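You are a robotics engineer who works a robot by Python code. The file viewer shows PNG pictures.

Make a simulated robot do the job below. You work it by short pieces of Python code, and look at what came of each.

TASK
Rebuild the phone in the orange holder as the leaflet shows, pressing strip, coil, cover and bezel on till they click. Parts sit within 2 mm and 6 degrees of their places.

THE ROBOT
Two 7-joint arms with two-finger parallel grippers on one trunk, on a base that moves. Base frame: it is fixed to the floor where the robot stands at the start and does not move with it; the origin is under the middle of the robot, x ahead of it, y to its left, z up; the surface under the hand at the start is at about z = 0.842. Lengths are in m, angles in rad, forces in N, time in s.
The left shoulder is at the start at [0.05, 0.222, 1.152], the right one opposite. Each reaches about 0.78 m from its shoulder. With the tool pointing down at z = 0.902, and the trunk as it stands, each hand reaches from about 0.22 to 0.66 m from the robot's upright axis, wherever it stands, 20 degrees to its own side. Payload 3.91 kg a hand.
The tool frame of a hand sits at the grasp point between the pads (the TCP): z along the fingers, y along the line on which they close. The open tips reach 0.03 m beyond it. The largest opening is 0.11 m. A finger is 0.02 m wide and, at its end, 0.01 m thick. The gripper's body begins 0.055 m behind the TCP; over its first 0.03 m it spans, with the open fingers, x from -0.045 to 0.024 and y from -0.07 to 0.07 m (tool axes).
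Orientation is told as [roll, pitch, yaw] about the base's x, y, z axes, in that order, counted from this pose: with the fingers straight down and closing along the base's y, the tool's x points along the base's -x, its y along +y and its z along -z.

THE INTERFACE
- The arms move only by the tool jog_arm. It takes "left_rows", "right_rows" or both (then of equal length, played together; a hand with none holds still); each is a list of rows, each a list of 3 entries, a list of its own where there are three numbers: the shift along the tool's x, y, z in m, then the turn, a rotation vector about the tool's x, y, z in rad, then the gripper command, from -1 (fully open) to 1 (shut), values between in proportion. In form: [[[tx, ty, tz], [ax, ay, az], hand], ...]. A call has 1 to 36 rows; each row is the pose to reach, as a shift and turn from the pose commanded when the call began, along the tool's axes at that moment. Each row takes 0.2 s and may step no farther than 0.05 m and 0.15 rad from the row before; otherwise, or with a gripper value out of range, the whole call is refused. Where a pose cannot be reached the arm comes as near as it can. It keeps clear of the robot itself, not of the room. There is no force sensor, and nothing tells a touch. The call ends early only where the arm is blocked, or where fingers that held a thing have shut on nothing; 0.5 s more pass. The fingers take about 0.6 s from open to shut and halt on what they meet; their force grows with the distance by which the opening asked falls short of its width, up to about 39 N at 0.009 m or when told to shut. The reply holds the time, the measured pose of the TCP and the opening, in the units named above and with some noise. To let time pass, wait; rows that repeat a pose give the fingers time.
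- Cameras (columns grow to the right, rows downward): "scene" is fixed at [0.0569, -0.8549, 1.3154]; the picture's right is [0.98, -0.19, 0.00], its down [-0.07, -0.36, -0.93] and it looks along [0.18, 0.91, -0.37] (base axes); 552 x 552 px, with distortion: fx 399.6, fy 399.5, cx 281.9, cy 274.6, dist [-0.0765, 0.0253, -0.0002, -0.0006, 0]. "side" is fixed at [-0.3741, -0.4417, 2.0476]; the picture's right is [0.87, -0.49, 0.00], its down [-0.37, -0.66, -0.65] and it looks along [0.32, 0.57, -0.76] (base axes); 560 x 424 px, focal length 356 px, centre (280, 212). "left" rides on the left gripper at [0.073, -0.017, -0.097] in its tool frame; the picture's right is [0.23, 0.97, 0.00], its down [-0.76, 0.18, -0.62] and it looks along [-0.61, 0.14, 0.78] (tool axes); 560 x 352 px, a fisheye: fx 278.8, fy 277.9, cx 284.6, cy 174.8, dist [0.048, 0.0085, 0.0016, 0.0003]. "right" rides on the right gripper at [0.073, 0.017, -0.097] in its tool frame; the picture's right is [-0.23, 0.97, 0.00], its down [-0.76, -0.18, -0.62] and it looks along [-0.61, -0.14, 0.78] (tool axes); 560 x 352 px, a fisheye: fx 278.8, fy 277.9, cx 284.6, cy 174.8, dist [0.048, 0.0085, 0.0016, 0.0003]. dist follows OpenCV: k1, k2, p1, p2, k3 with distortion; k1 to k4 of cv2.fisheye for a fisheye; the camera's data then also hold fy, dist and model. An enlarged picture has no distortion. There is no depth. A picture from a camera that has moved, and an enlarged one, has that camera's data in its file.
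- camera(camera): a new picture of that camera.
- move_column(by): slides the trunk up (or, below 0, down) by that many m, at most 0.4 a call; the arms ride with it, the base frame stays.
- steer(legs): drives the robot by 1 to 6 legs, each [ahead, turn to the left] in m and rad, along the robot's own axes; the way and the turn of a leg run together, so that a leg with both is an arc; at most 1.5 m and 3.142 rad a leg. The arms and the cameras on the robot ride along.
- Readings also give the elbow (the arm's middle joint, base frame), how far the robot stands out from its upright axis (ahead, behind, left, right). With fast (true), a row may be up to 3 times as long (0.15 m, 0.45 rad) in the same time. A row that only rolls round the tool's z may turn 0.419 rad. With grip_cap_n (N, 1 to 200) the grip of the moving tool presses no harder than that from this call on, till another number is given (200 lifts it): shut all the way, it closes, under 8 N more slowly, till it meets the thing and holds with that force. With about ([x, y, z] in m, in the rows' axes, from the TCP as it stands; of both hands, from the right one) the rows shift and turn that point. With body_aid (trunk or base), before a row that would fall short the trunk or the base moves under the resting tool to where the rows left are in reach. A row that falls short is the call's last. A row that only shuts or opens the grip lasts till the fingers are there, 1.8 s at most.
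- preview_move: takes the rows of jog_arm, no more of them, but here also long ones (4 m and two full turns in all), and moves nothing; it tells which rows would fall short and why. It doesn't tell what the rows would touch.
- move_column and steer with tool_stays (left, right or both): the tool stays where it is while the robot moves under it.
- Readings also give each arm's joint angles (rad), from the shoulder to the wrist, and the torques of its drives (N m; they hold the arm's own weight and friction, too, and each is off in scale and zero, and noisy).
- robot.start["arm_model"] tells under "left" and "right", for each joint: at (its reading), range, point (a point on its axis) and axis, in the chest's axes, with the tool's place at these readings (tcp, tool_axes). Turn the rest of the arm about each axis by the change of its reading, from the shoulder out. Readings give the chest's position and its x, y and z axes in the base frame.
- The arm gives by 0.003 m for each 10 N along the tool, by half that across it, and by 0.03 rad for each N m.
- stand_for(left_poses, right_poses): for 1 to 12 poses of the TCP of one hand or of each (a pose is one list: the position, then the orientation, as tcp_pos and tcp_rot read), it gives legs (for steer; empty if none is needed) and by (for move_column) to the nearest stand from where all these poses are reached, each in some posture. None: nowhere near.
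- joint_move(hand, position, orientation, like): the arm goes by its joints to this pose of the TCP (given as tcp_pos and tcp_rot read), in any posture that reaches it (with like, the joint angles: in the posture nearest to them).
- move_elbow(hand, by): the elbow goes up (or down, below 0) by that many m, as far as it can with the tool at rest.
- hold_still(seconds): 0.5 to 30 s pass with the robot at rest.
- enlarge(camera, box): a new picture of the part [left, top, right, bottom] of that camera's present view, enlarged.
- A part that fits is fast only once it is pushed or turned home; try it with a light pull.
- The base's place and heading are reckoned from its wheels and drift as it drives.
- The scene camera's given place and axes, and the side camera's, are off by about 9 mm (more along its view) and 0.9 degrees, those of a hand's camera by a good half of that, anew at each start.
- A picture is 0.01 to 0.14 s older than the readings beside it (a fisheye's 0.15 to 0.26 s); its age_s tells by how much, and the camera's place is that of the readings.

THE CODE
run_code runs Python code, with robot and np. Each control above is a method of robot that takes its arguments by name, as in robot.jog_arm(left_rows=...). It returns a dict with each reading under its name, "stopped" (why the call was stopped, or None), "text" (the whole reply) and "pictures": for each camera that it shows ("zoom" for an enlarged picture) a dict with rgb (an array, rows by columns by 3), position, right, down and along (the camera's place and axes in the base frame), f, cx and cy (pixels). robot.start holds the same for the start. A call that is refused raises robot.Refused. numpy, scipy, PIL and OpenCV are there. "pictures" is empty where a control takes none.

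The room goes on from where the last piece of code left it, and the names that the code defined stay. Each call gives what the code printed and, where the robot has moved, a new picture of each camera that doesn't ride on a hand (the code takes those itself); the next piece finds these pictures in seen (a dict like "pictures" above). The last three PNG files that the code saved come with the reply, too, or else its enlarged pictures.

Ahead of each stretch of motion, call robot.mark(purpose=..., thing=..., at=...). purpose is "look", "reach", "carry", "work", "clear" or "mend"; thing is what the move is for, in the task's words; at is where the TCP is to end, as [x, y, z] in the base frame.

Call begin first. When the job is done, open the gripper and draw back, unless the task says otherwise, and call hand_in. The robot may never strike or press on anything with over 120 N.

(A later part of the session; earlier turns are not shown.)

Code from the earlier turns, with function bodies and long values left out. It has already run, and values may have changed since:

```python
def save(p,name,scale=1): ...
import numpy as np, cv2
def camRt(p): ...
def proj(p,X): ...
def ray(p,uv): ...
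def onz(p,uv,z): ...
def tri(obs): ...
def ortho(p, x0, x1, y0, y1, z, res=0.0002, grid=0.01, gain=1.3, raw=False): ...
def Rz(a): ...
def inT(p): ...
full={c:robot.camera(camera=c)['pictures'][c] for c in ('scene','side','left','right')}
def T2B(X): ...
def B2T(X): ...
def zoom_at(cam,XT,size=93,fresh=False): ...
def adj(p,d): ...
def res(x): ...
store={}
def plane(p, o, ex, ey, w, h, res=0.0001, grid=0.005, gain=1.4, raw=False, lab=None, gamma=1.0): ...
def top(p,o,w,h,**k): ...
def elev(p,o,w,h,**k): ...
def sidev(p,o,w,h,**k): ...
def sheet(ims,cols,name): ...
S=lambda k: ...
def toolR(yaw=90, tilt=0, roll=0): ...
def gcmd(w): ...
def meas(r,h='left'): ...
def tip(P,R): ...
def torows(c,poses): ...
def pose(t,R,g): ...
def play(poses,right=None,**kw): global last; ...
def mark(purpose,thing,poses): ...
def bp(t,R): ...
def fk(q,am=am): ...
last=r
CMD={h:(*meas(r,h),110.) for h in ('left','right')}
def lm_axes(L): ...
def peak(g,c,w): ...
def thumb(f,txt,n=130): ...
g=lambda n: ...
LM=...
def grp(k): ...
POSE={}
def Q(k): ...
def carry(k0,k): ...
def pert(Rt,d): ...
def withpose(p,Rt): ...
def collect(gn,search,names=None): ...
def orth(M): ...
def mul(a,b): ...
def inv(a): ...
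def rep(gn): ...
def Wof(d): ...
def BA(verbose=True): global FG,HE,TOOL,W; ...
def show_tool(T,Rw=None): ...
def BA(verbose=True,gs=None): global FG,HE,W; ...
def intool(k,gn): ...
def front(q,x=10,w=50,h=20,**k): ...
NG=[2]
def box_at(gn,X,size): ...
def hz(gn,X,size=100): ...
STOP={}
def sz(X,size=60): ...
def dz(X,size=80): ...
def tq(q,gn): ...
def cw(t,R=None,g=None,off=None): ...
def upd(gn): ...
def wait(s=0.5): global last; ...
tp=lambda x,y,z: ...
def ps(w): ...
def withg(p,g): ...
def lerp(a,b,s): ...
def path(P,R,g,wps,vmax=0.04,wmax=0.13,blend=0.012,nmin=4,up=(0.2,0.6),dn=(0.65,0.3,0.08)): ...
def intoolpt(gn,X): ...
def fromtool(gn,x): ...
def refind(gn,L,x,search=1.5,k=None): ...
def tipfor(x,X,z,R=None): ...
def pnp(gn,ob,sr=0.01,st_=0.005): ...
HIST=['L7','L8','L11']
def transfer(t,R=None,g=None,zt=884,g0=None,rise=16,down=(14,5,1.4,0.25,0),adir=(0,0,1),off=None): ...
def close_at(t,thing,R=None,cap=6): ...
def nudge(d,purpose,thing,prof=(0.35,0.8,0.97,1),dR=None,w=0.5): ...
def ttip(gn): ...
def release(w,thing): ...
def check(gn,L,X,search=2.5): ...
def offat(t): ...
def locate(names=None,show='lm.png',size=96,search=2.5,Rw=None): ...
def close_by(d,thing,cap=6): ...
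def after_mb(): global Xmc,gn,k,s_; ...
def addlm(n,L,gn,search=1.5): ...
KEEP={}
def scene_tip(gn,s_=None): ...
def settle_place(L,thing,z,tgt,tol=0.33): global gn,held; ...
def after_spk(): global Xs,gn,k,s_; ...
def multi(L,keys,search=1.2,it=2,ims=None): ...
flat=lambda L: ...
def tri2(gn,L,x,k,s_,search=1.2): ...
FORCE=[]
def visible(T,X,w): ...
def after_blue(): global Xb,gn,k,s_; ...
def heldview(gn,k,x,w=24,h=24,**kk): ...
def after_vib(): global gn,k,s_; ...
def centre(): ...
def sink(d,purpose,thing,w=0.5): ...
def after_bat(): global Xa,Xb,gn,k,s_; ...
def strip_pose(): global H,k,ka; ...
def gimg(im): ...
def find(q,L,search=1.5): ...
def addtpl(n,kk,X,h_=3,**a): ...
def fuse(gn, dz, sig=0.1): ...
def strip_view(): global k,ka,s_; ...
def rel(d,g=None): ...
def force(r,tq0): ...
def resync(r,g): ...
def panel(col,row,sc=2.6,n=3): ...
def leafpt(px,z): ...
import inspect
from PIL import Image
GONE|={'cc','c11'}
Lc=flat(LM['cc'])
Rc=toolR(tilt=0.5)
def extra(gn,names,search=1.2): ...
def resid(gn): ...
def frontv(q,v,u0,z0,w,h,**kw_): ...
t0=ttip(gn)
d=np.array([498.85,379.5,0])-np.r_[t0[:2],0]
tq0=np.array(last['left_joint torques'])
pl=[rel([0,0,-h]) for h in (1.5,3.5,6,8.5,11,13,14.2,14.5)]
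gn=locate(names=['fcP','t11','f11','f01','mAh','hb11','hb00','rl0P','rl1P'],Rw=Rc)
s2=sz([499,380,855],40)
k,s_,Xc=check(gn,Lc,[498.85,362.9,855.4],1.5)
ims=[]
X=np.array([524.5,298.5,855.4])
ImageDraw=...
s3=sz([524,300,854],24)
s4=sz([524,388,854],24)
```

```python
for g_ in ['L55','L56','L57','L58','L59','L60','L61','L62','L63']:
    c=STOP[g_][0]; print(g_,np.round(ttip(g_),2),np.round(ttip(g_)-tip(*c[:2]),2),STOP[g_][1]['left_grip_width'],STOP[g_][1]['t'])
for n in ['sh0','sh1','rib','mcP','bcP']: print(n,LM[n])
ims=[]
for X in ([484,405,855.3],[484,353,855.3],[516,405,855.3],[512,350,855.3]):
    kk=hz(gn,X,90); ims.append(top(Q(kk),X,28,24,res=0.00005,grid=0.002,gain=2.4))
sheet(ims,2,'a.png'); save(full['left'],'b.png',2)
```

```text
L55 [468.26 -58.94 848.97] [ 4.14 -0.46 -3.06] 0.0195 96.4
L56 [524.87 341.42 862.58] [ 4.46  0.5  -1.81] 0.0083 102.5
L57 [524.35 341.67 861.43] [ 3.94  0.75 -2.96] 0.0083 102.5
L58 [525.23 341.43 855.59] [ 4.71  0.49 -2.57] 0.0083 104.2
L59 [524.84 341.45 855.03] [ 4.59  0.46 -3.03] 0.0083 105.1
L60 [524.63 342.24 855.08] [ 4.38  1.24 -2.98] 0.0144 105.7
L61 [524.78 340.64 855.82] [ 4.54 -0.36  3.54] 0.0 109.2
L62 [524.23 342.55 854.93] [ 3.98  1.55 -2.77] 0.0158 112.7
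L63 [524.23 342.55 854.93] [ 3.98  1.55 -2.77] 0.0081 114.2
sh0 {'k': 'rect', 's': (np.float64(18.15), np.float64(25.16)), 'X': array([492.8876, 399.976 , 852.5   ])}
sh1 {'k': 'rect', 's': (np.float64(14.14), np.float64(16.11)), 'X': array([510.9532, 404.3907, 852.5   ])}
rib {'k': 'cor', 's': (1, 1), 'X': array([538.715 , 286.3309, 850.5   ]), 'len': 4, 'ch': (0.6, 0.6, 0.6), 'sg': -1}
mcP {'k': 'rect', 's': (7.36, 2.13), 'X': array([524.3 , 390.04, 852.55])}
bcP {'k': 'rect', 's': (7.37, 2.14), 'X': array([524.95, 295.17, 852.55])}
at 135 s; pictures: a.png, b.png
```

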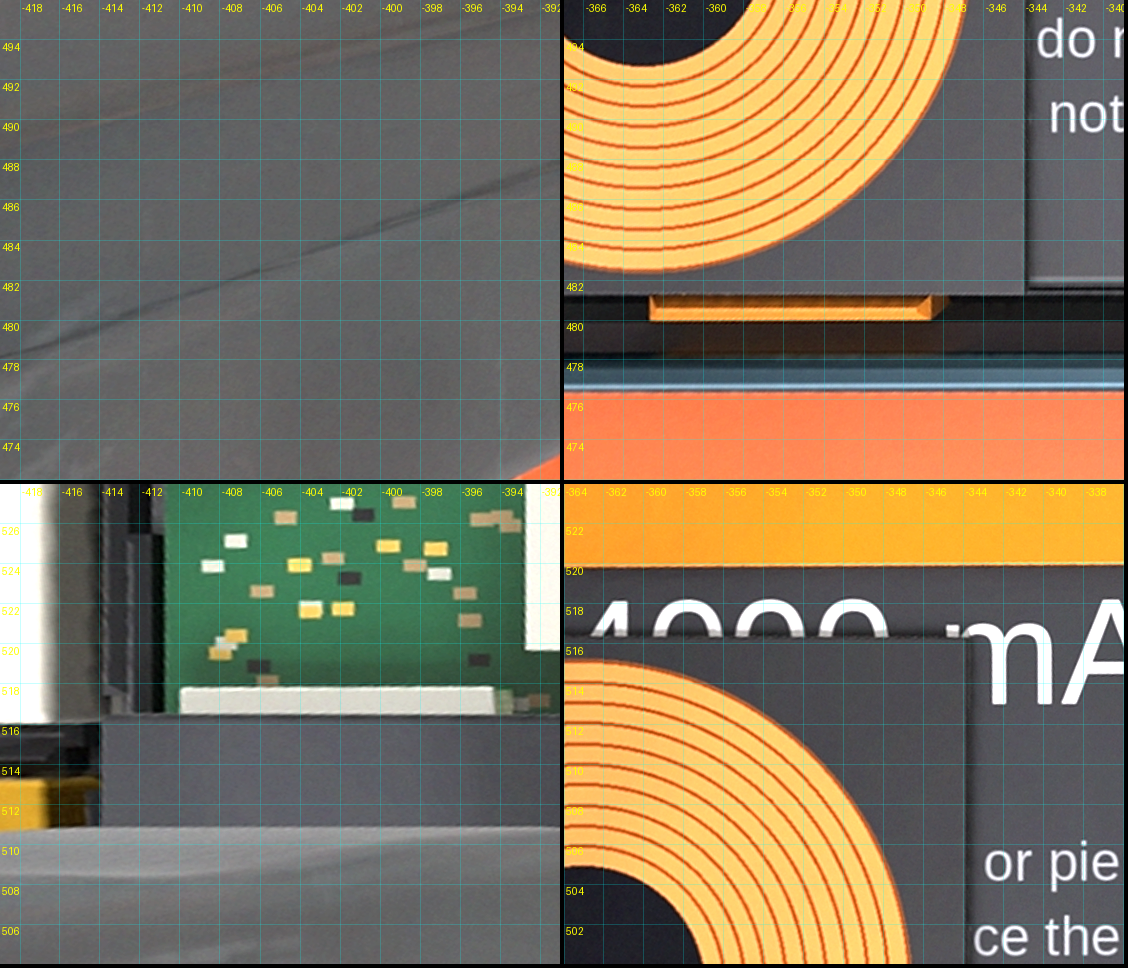

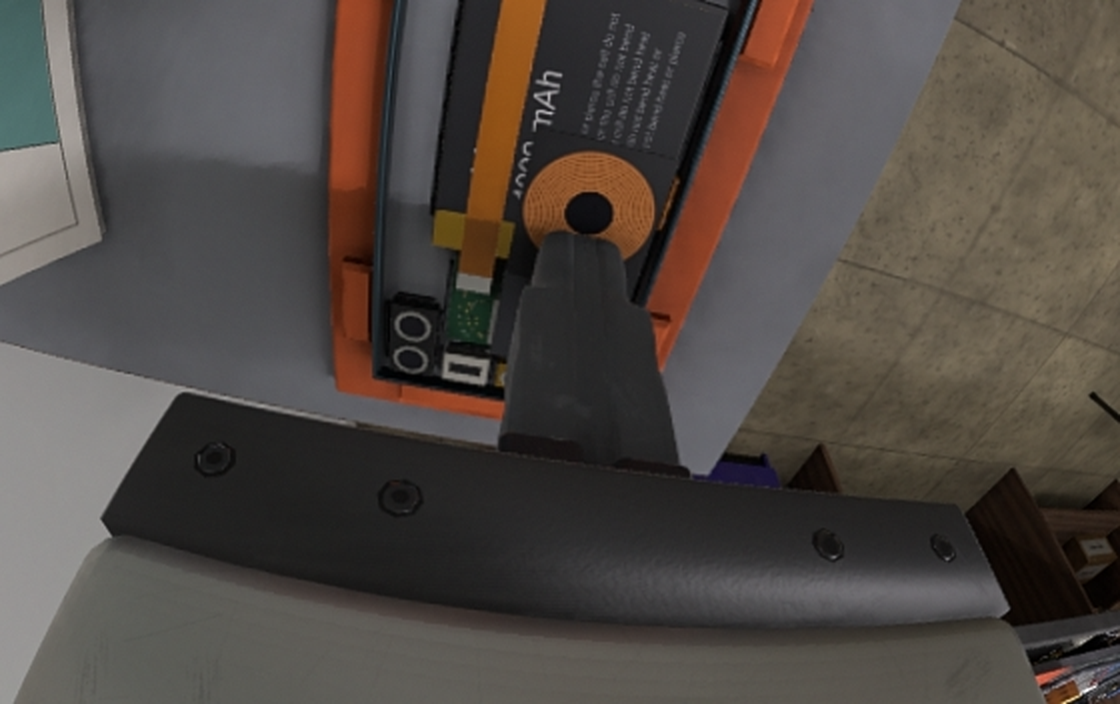

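```python
GONE|={'sh0','sh1','t01'}
KEEP['hb00b']=hz(gn,[470,314,853],96); KEEP['hb11b']=hz(gn,[559,398,853],96); KEEP['hb01']=hz(gn,[470,396,853],96)
ims=[top(Q(KEEP['hb00b']),[470,314,853],20,18,res=0.00005,grid=0.002,gain=1.4),top(Q(KEEP['hb11b']),[559,396,853],20,18,res=0.00005,grid=0.002,gain=1.8),top(Q(KEEP['hb01']),[470,396,853],20,18,res=0.00005,grid=0.002,gain=1.8)]
X=np.array([559,314,853.])
for k_ in store:
    if grp(k_) in TOOL or grp(k_) in POSE:
        uv=proj(Q(k_),X/1000); h,w=store[k_]['rgb'].shape[:2]
        if 30<uv[0]<w-30 and 30<uv[1]<h-30 and store[k_]['f']>600 and np.linalg.norm(POSE[grp(k_)][1]-X/1000)<0.25:
            im=top(Q(k_),X,20,18,res=0.00005,grid=0.002,gain=1.4); ImageDraw.Draw(im).text((100,300),k_,fill=(255,0,255)); ims.append(im)
print(len(ims)); sheet(ims[:9],3,'a.png')
for n in ['v00','v01','v10','v11']: print(n,LM[n])
pl=transfer([546.5,-43.4,857],g=86,zt=884,rise=28,down=(8,3,1,0.2,0))
print(len(pl),robot.preview_move(left_rows=torows(CMD['left'],pl))['text'][:400])
```

```text
7
v00 {'k': 'cor', 's': (1, 1), 'X': array([ 508.3232, -121.5175,  850.4073])}
v01 {'k': 'cor', 's': (1, -1), 'X': array([508.5794,  34.5675, 850.4064])}
v10 {'k': 'cor', 's': (-1, 1), 'X': array([ 584.45, -121.37,  850.41]), 'ch': (1.5, -0.75, -0.75), 'sg': -1, 'len': 3, 'w': 2}
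v11 {'k': 'cor', 's': (-1, -1), 'X': array([584.6983,  34.74  , 850.4057])}
19 every row is in reach
at 135 s; pictures: scene, side, a.png
```

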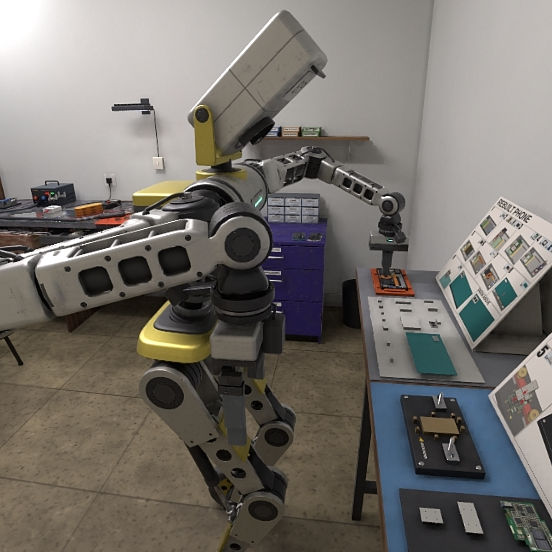

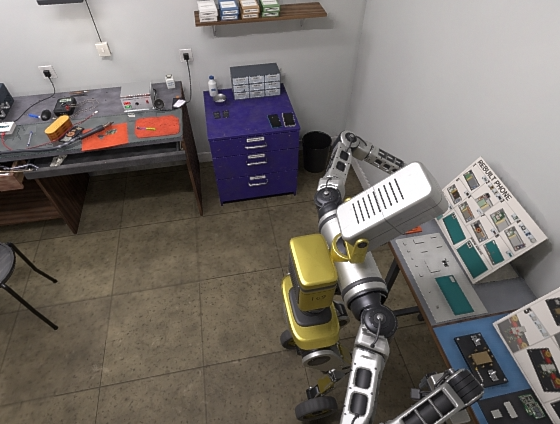

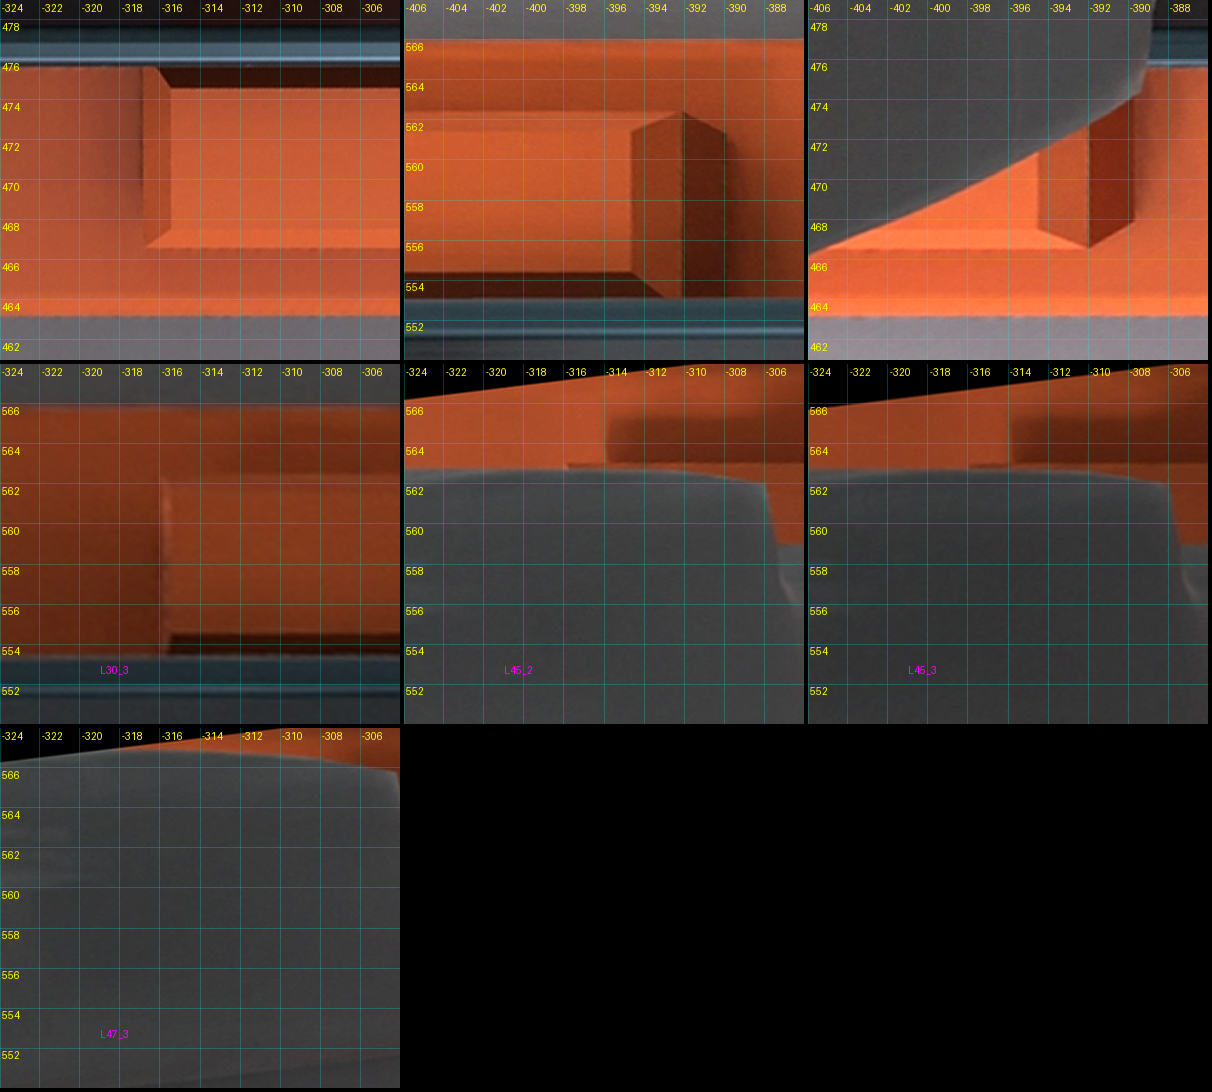

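```python
addtpl('hb00',KEEP['hb00b'],[468.2,315.3,853],2.4,w=2); addtpl('hb11',KEEP['hb11b'],[560.6,393.6,853],2.6,w=2); addtpl('hb01',KEEP['hb01'],[468,393.4,853],2.4,w=2)
pl=[rel([0,0,h]) for h in (2,7,13,18,20)]
mark('clear','coil',pl); play(pl)
gn=locate(names=['t11','f11','mAh','hb11','hb00','rl0P','rl1P'],Rw=Rc,show=None); resid(gn)
s2=sz([499,380,855],40); save(s2,'b.png',2)
sheet([frontv(s2,343.9,501,855.5,54,8,res=0.00005,grid=0.002,gain=3),frontv(s2,413.9,501,855.5,54,8,res=0.00005,grid=0.002,gain=3)],1,'a.png')
k,s_,Xc=check(gn,Lc,[498.85,363,855.5],1.5); print(Xc)
```

```text
t 136.0 stopped None cmd tip [494.89 379.04 868.47] meas-cmd [-0.39 -0.12  0.33] rot(deg) [ 0.04  0.06 -0.01] w 0.0
L73 ['f11', 'hb00', 'hb11', 'mAh', 'rl0P', 'rl1P', 't11'] rms mm 0.029 sd [0.05 0.05 0.09]
tip [498.62 379.17 862.02] rot deg [ 0.17  0.01 -0.03]
true-cmd [ 3.73  0.13 -6.45] [-0.03 -0.04  0.04]
  t11 [-0.06  0.  ]  hb11 [-0.04  0.05]  f11 [0.05 0.  ]  rl0P [-0.03  0.  ]  rl1P [ 0.04 -0.01]  mAh [ 0.01 -0.  ]  hb00 [ 0.   -0.01]
hand d [-0.03 -0.09  0.  ] [6.12] True scene d [0.05 0.17 0.  ] True tri-X [-0.   -0.15  0.13]
[498.8211 362.9087 855.5   ]
at 136 s; pictures: scene, side, b.png, a.png
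```

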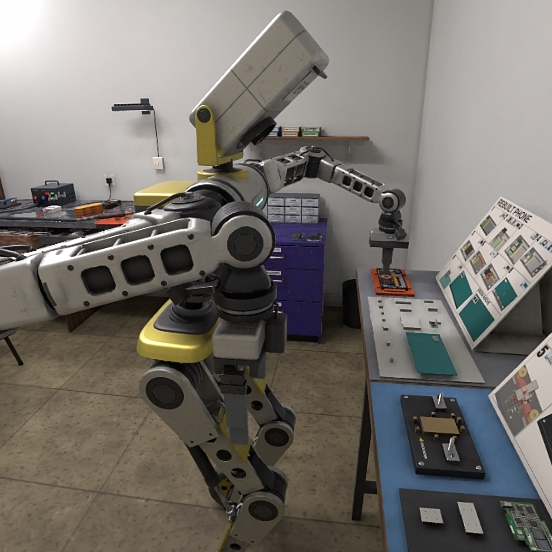

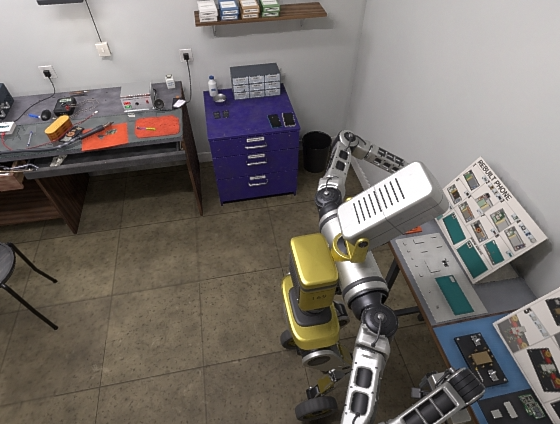

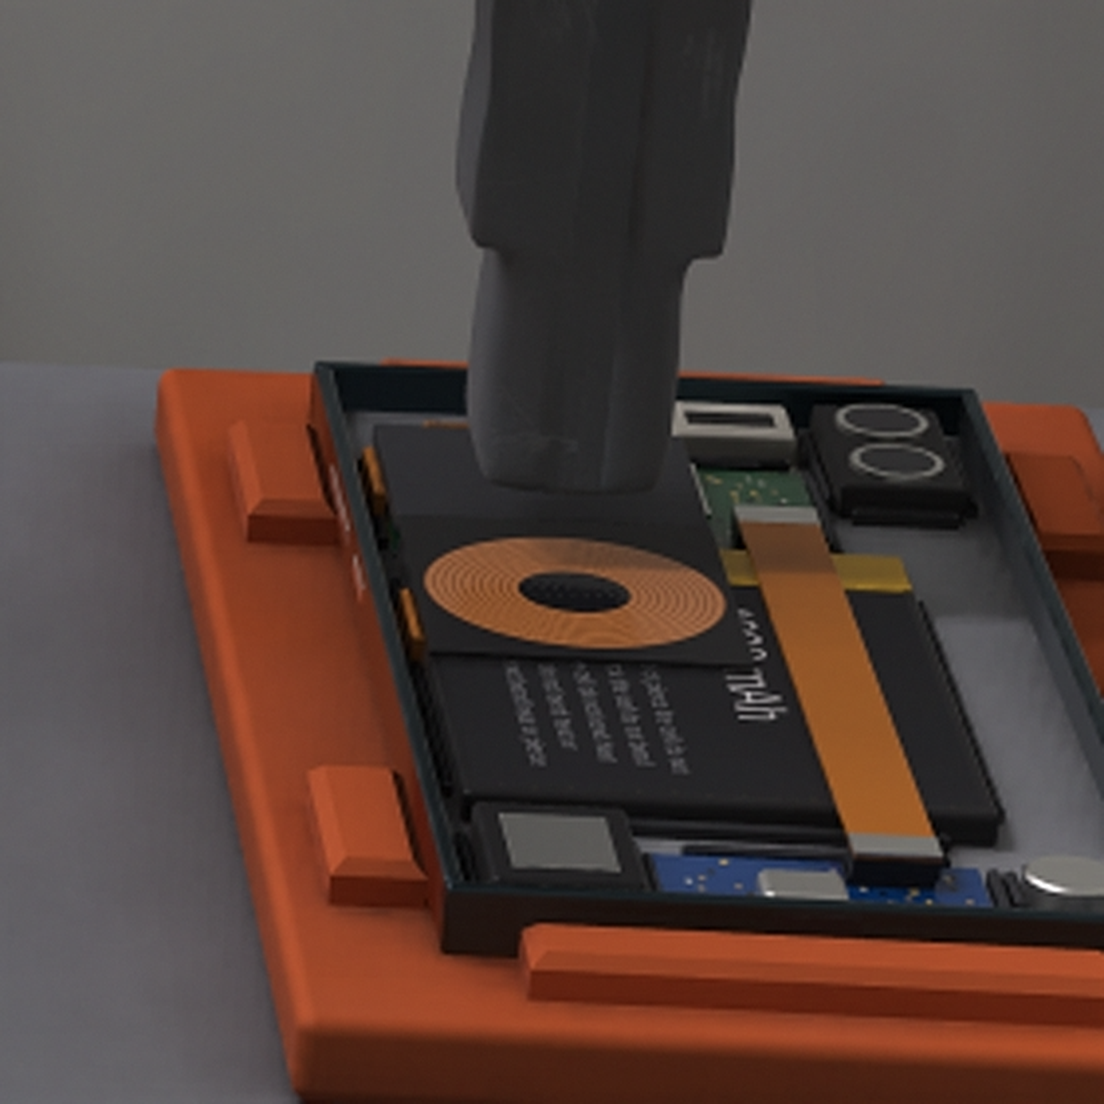

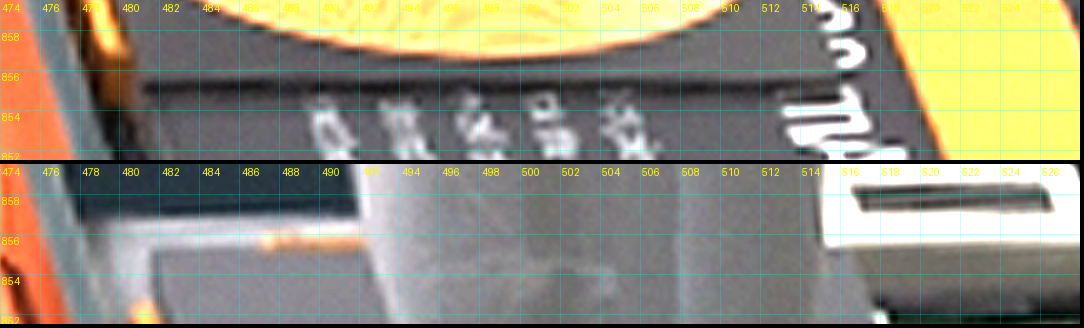

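```python
def mosaic(g_,X,w,h,res=0.00005):
    out=None
    for k_ in store:
        if grp(k_)==g_:
            im=top(Q(k_),X,w,h,res=res,raw=True); m=cv2.erode((im.sum(2)>0).astype('uint8'),np.ones((5,5)))>0
            if out is None: out=np.zeros_like(im)
            out[m]=im[m]
    return out
ims=[]
for g_ in ['L57','L59','L60','L62','L63']:
    im=Image.fromarray((mosaic(g_,[536,290,855.5],36,44,res=0.0001)*1.8).clip(0,255).astype('uint8')); ImageDraw.Draw(im).text((5,5),g_,fill=(255,0,255)); ims.append(im)
sheet(ims,3,'a.png')
```

```text
at 136 s; pictures: a.png
```

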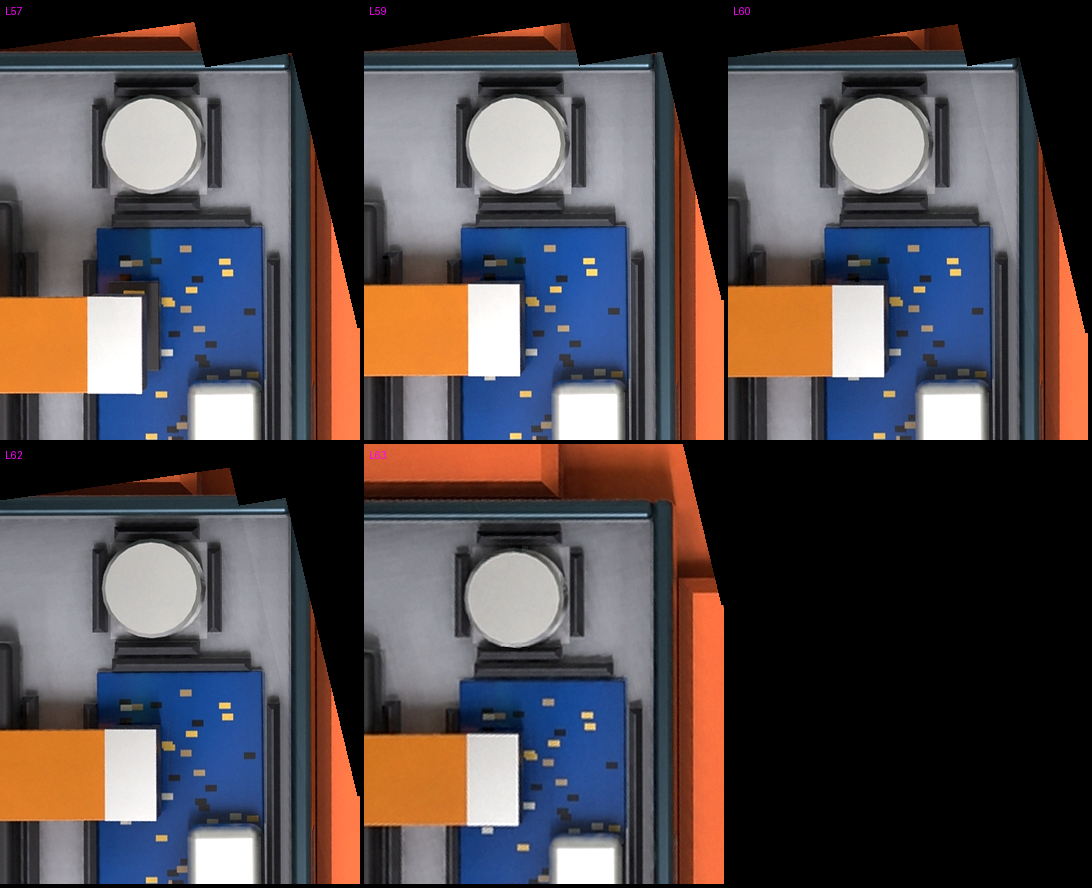

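```python
FORCE[:]=[]
pl=transfer([546.5,-43.4,856],g=85,g0=85,zt=880,rise=8,down=(8,3,1,0.2,0))
mark('reach','cover',pl); play(pl,grip_cap_n=20); wait(0.5)
print(np.round(last['left_joint angles'],2))
gn=locate(); s_=scene_tip(gn); resid(gn)
save(full['left'],'a.png',2); s2=sz([546,-43,850],90); save(s2,'b.png',2)
```

```text
t 139.9 stopped None cmd tip [542.29 -43.4  859.25] meas-cmd [ 1.02 -1.5   0.55] rot(deg) [ 0.14  0.01 -0.01] w 0.0851
t 140.4 meas-cmd [ 0.98 -1.53  0.65] w 0.0851
[ 1.63 -0.07 -1.94  1.11  1.8  -1.27  2.7 ]
Traceback (most recent call last):
  File "code103", line 5, in <module>
    gn=locate(); s_=scene_tip(gn); resid(gn)
  File "code37", line 21, in locate
    x=least_squares(r_,x,loss='soft_l1',x_scale=0.001).x
      ~~~~~~~~~~~~~^^^^^^^^^^^^^^^^^^^^^^^^^^^^^^^^^^^
  File "code37", line 20, in r_
    return np.r_[np.concatenate([(proj(withpose(store[k],Rt),LM[n]['X']/1000)-f['uv'])/store[k]['f']*np.linalg.norm(LM[n]['X']/1000-Rt[1])/0.00005/LM[n].get('w',1) for k,n,f in ob]),d[:3]/0.0015,d[3:]/0.0012]
                 ~~~~~~~~~~~~~~^^^^^^^^^^^^^^^^^^^^^^^^^^^^^^^^^^^^^^^^^^^^^^^^^^^^^^^^^^^^^^^^^^^^^^^^^^^^^^^^^^^^^^^^^^^^^^^^^^^^^^^^^^^^^^^^^^^^^^^^^^^^^^^^^^^^^^^^^^^^^^^^^^^^^^
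ValueError: need at least one array to concatenate
at 140 s; pictures: scene, side
```

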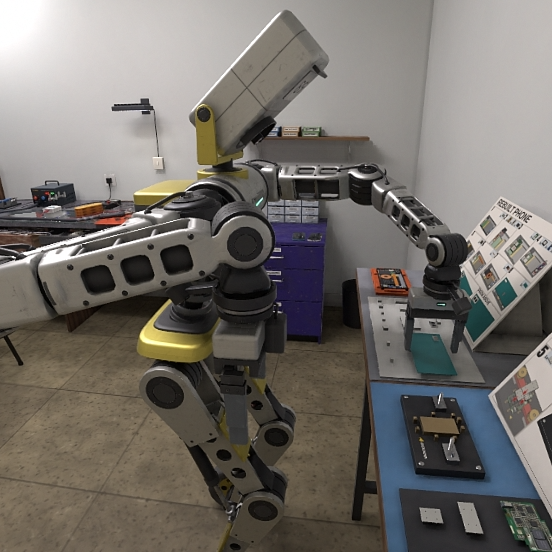

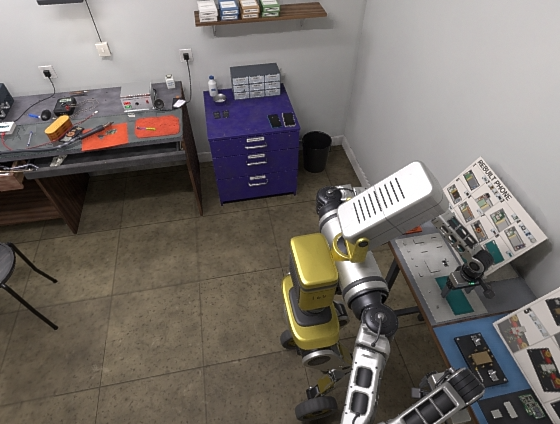

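```python
gn='L%d'%NG[0]; print([k_ for k_ in store if grp(k_)==gn])
for n in ['v00','v01','v10','v11']: print(n,box_at(gn,LM[n]['X'],96))
save(full['left'],'a.png',2); s2=sz([546,-43,850],90); save(s2,'b.png',2)
```

```text
[]
v00 (array([405.534 ,   7.0587]), [358, 0])
v01 (array([311.9792, 229.2267]), [264, 181])
v10 (array([241.2489, -38.6136]), [193, 0])
v11 (array([208.8778, 213.0735]), [161, 165])
at 140 s; pictures: a.png, b.png
```

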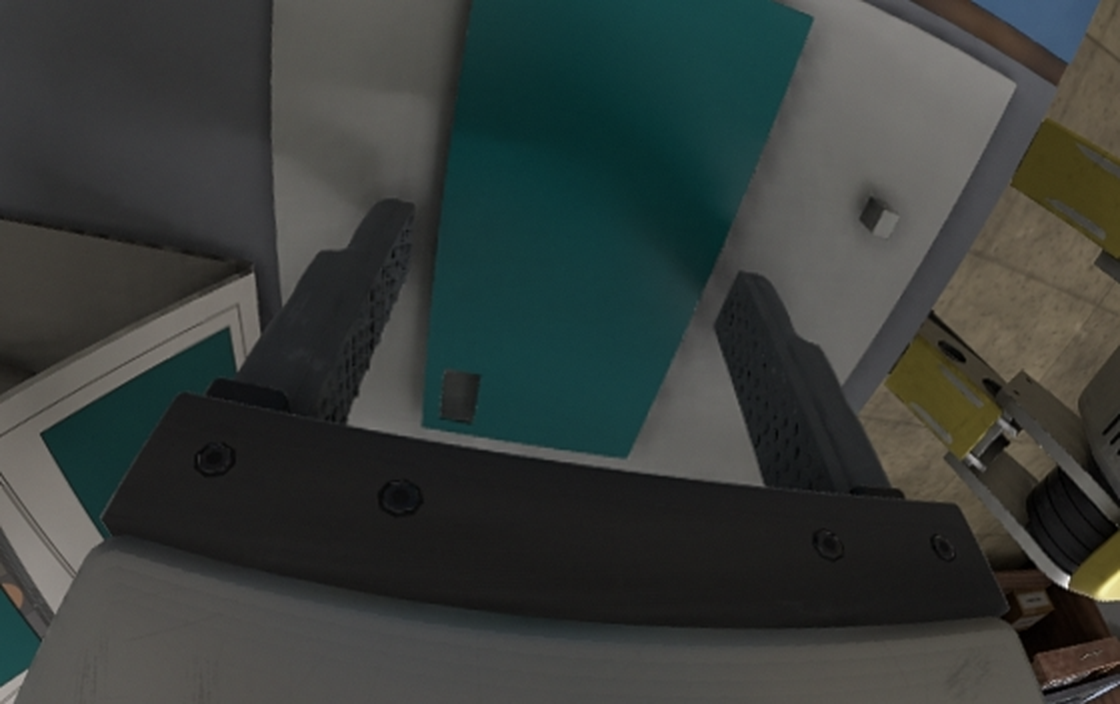

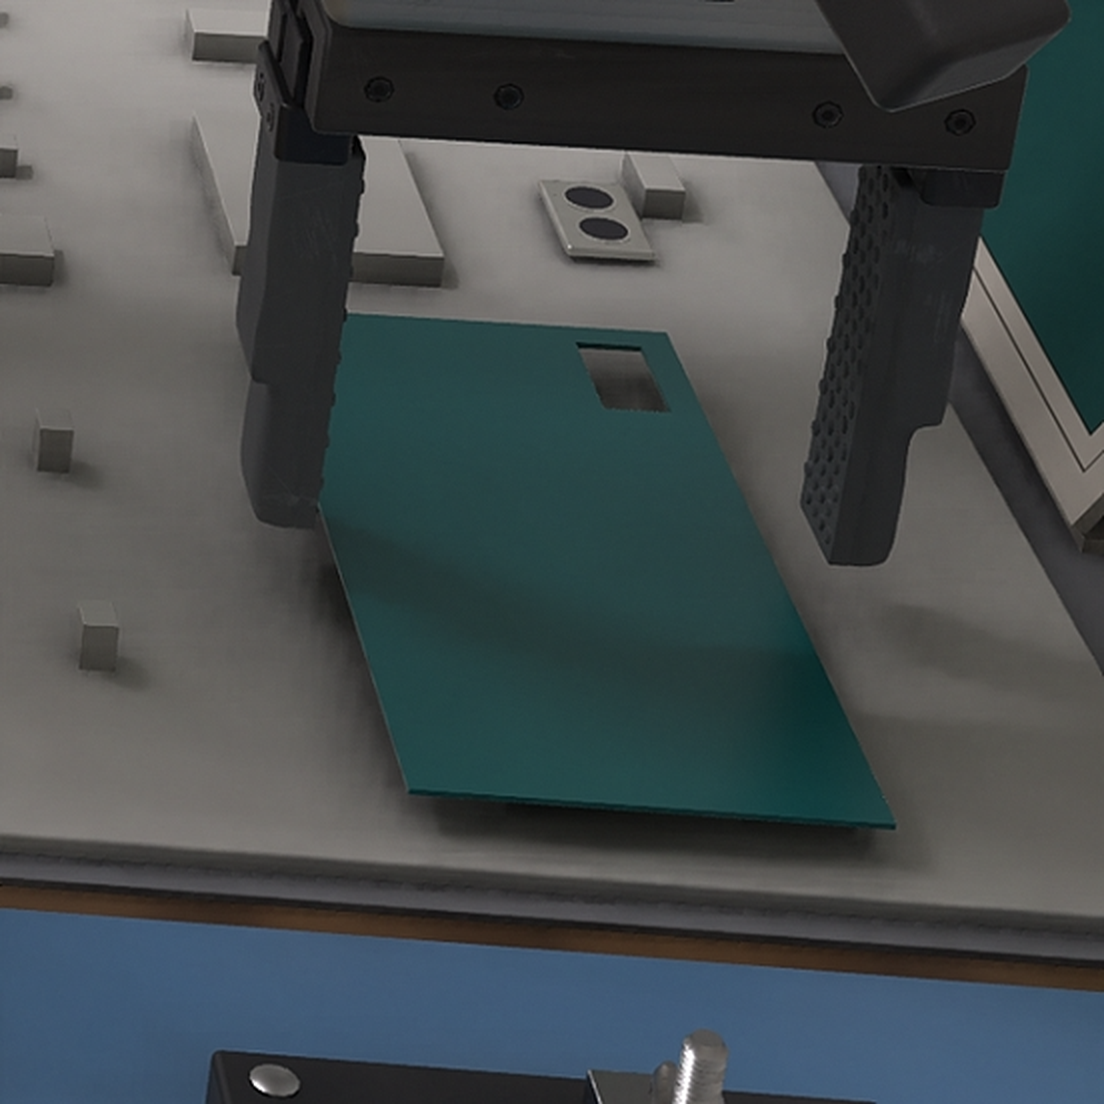

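```python
src=inspect.getsource(locate).replace("10<uv[1]<340","3<uv[1]<340"); exec(src)
FORCE[:]=['v01','v11']
for n in ['v00','v01','v11']: LM[n].update(ch=(1.5,-0.75,-0.75),sg=-1)
gn='L%d'%NG[0]
ims=[]
for n in ['v00','v01','v11']:
    kk=hz(gn,LM[n]['X'],96); ims.append(top(Q(kk),LM[n]['X'],16,16,res=0.00005,grid=0.002,gain=2)); f=find(Q(kk),LM[n],2.5); print(n,f and (f['d'],f['ok'],f['st']))
sheet(ims,3,'a.png')
```

```text
v00 (array([-1.1858,  0.3818,  0.    ]), True, 7.1)
v01 (array([-1.3193,  0.4529,  0.    ]), True, 4.4)
v11 (array([-1.4281,  0.4274,  0.    ]), True, 4.6)
at 140 s; pictures: a.png
```

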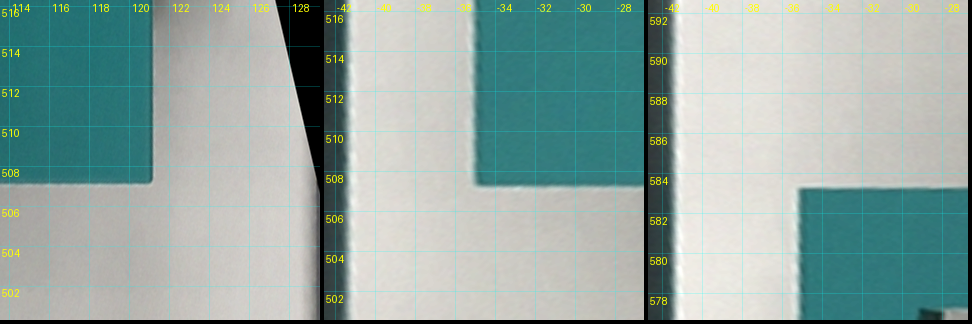

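```python
gn=locate(names=['v00','v01','v11']); s_=scene_tip(gn,s2); resid(gn); HIST.append(gn)
kk=hz(gn,[572,17,850.4],80)
ims=[top(Q(kk),[572,19,850.41],36,28,res=0.00005,grid=0.002,gain=2),frontv(s2,-121.45,546,849,84,10,res=0.0001,grid=0.005,gain=2.5)]
s3=sz([580,-121,850],20); s4=sz([512,-121,850],20)
sheet(ims,1,'a.png'); sheet([frontv(s4,-121.5,514,849,20,10,res=0.00004,grid=0.002,gain=2.5),frontv(s3,-121.37,579,849,20,10,res=0.00004,grid=0.002,gain=2.5)],2,'b.png')
```

```text
L75 ['v00', 'v01', 'v11'] rms mm 0.038 sd [0.07 0.07 0.09]
tip [547.22 -44.29 856.27] rot deg [ 0.26 -0.09 -0.12]
true-cmd [ 4.94 -0.89 -2.98] [ 0.06 -0.14 -0.05]
scene says tip higher by [(0.14, 3.2), (-0.01, 10.7)]
  v00 [ 0.01 -0.01]  v01 [0.04 0.04]  v11 [-0.06 -0.01]
at 140 s; pictures: lm.png, a.png, b.png
```

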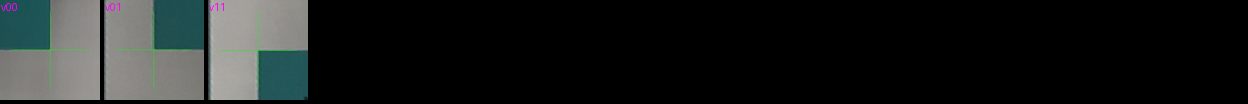

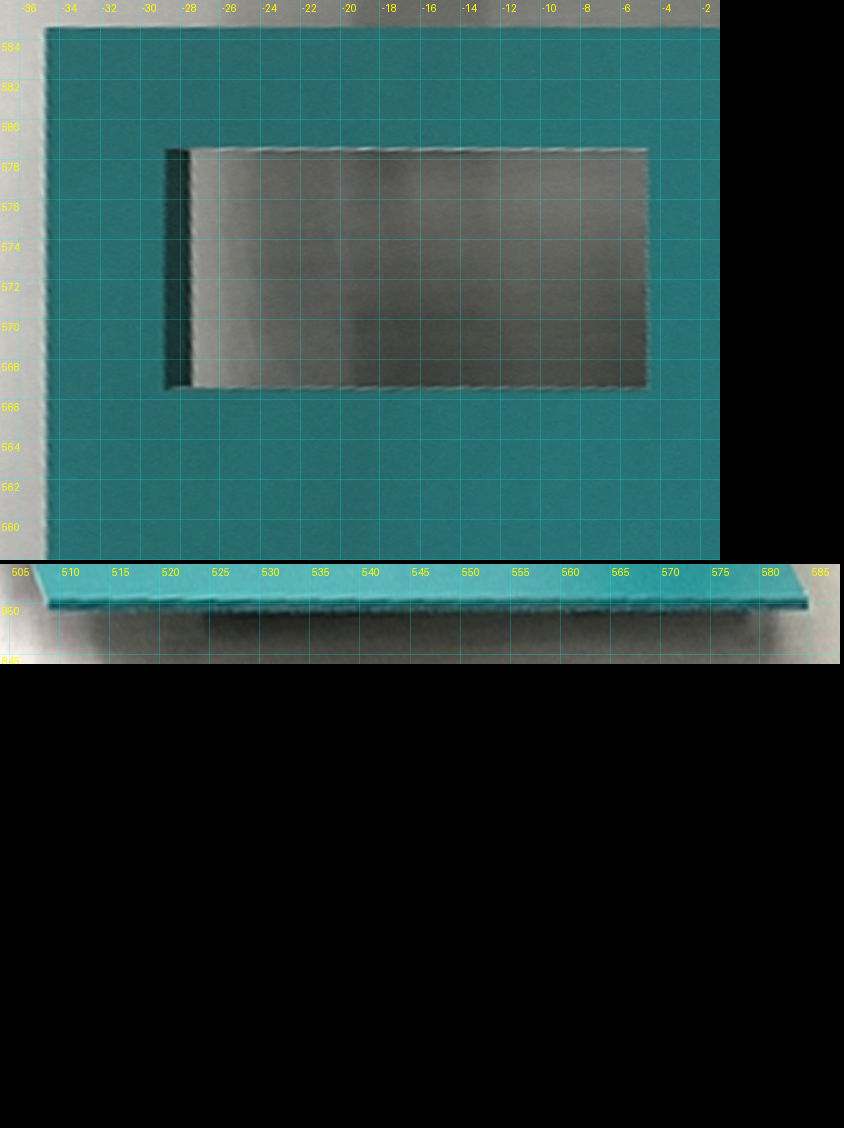

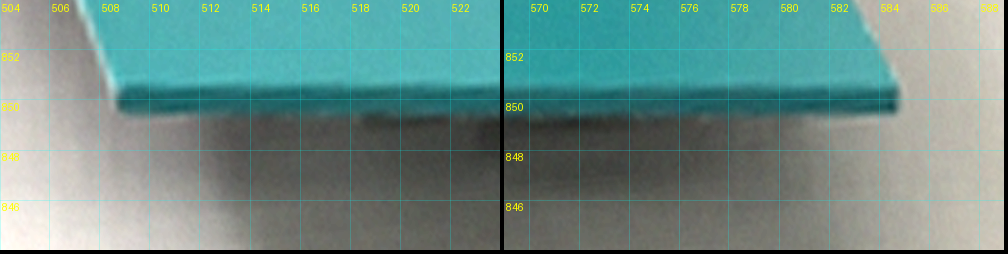

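```python
sink(np.array([546.5,-44.3,848.2])-ttip(gn),'reach','cover')
gn=locate(names=['v00','v01','v11']); s_=scene_tip(gn,sz([546,-43,850],70)); resid(gn); HIST.append(gn); save(s_,'b.png',2)
```

```text
t 141.5 stopped None cmd tip [541.56 -43.41 851.18] meas-cmd [ 1.9  -0.38  0.02] rot(deg) [ 0.14  0.01 -0.01] w 0.0851
t 142.0 meas-cmd [ 1.9  -0.51  0.12] w 0.0851
L76 ['v00', 'v01'] rms mm 0.002 sd [0.07 0.07 0.11]
tip [548.25 -43.37 850.05] rot deg [ 0.27 -0.08 -0.1 ]
true-cmd [ 6.68  0.04 -1.13] [ 0.07 -0.13 -0.03]
scene says tip higher by [(0.33, 0.5), (-0.63, 0.4)]
  v00 [0. 0.]  v01 [-0. -0.]
at 142 s; pictures: scene, side, lm.png, b.png
```

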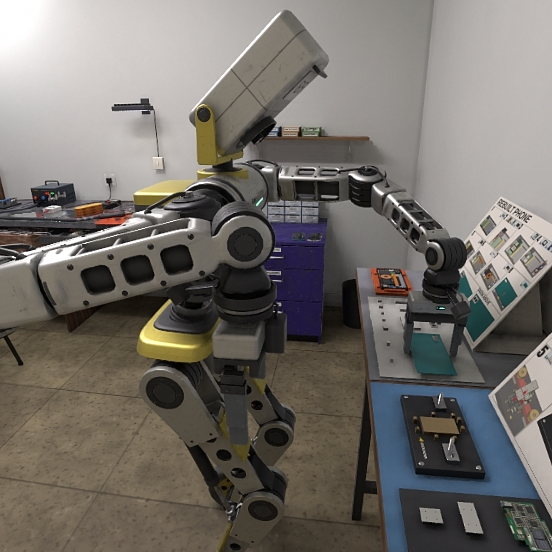

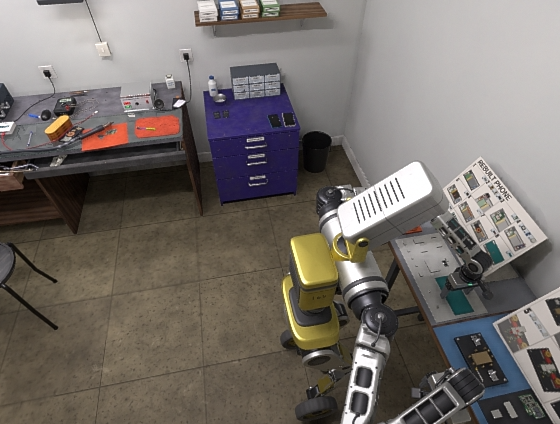

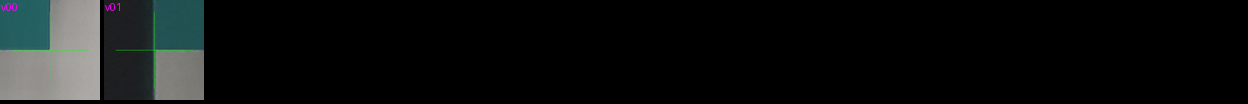

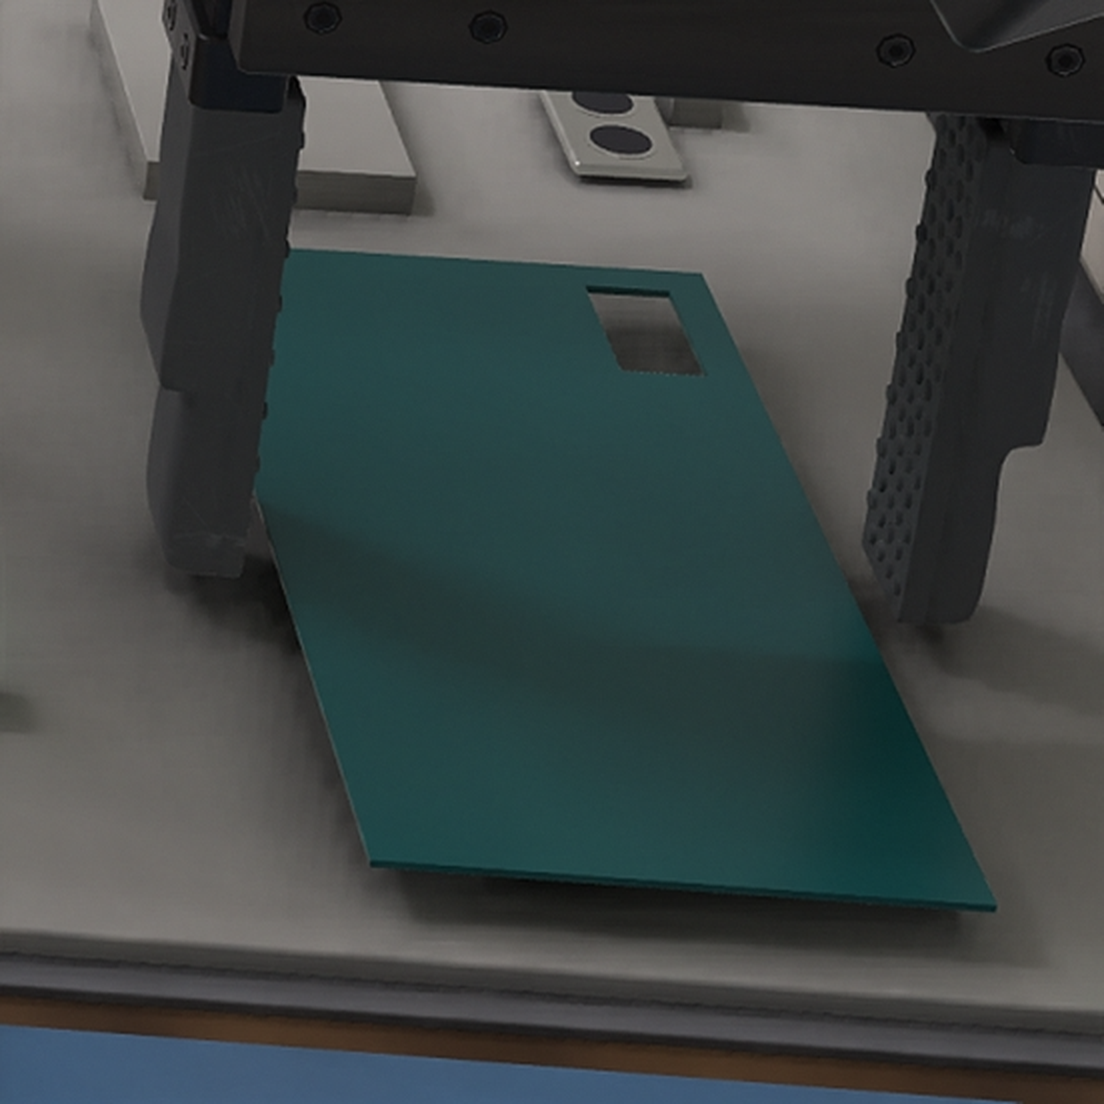

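```python
HIST.pop()
for n,X,s in (('wn0',[566.5,4.6,850.41],(1,1)),('wn1',[578.5,4.6,850.41],(-1,1))):
    L=dict(k='cor',s=s,X=np.array(X),ch=(1.5,-0.75,-0.75),sg=1); f=find(Q(kk),L,1); L['X']=L['X']+f['d']; LM[n]=L; print(n,L['X'],f['ok'],f['st'])
FORCE[:]=['wn0','wn1']
gn=locate(names=['v00','wn0','wn1']); s_=scene_tip(gn,s_); resid(gn); HIST.append(gn)
q=tq(s_,gn); sheet([plane(q,[.01,0,.028],[0,-1,0],[0,0,-1],.112,.016,res=0.0001,gain=2.5)],1,'a.png')
```

```text
wn0 [566.5236   4.608  850.41  ] True 6.1
wn1 [578.5714   4.6204 850.41  ] True 6.2
L77 ['v00', 'wn0', 'wn1'] rms mm 0.003 sd [0.05 0.06 0.05]
tip [547.19 -43.49 847.69] rot deg [ 0.26 -0.08 -0.12]
true-cmd [ 5.63 -0.08 -3.48] [ 0.06 -0.13 -0.05]
scene says tip higher by [(0.01, 2.6), (0.02, 1.0)]
  v00 [ 0. -0.]  wn0 [-0.  0.]  wn1 [-0. -0.]
at 142 s; pictures: lm.png, a.png
```

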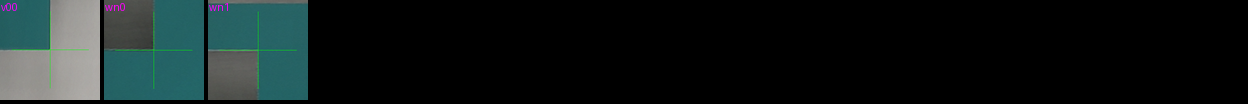

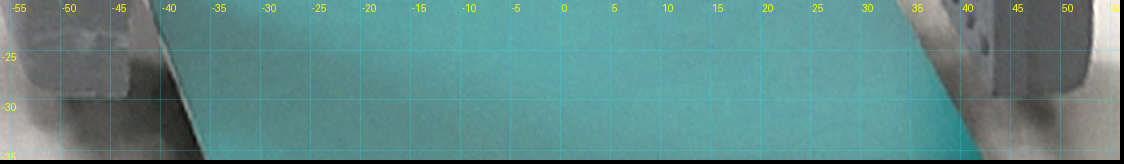

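```python
close_by([0,0,0],'cover',cap=10)
HC={}
ims=[]
for n in ['v00','wn0','wn1']:
    x,k,f=refind(gn,LM[n],intoolpt(gn,LM[n]['X']),1.5); HC[n]=x; ims.append(thumb(f,n)); print(n,x)
sheet(ims,3,'lm.png'); s2=sz([546,-43,850],70); save(s2,'b.png',2)
sheet([frontv(s2,-121.45,546,849,84,10,res=0.0001,grid=0.005,gain=2.5),frontv(s2,34.65,546,849,84,10,res=0.0001,grid=0.005,gain=2.5)],1,'a.png')
```

```text
t 143.2 stopped None cmd tip [541.56 -43.41 851.18] meas-cmd [ 1.93 -0.6   0.12] rot(deg) [ 0.14 -0.11 -0.01] w 0.0756
held [ 509.   -121.41  850.41] moved [0.68 0.11 0.  ] [] True
v00 [77.9848 38.0251 26.8822]
held [567.25   4.64 850.41] moved [0.73 0.03 0.  ] [] True
wn0 [-48.1759 -19.9631  27.5305]
held [579.27   4.67 850.41] moved [0.7  0.05 0.  ] [] True
wn1 [-48.237  -31.9876  27.547 ]
at 143 s; pictures: scene, side, lm.png, b.png, a.png
```

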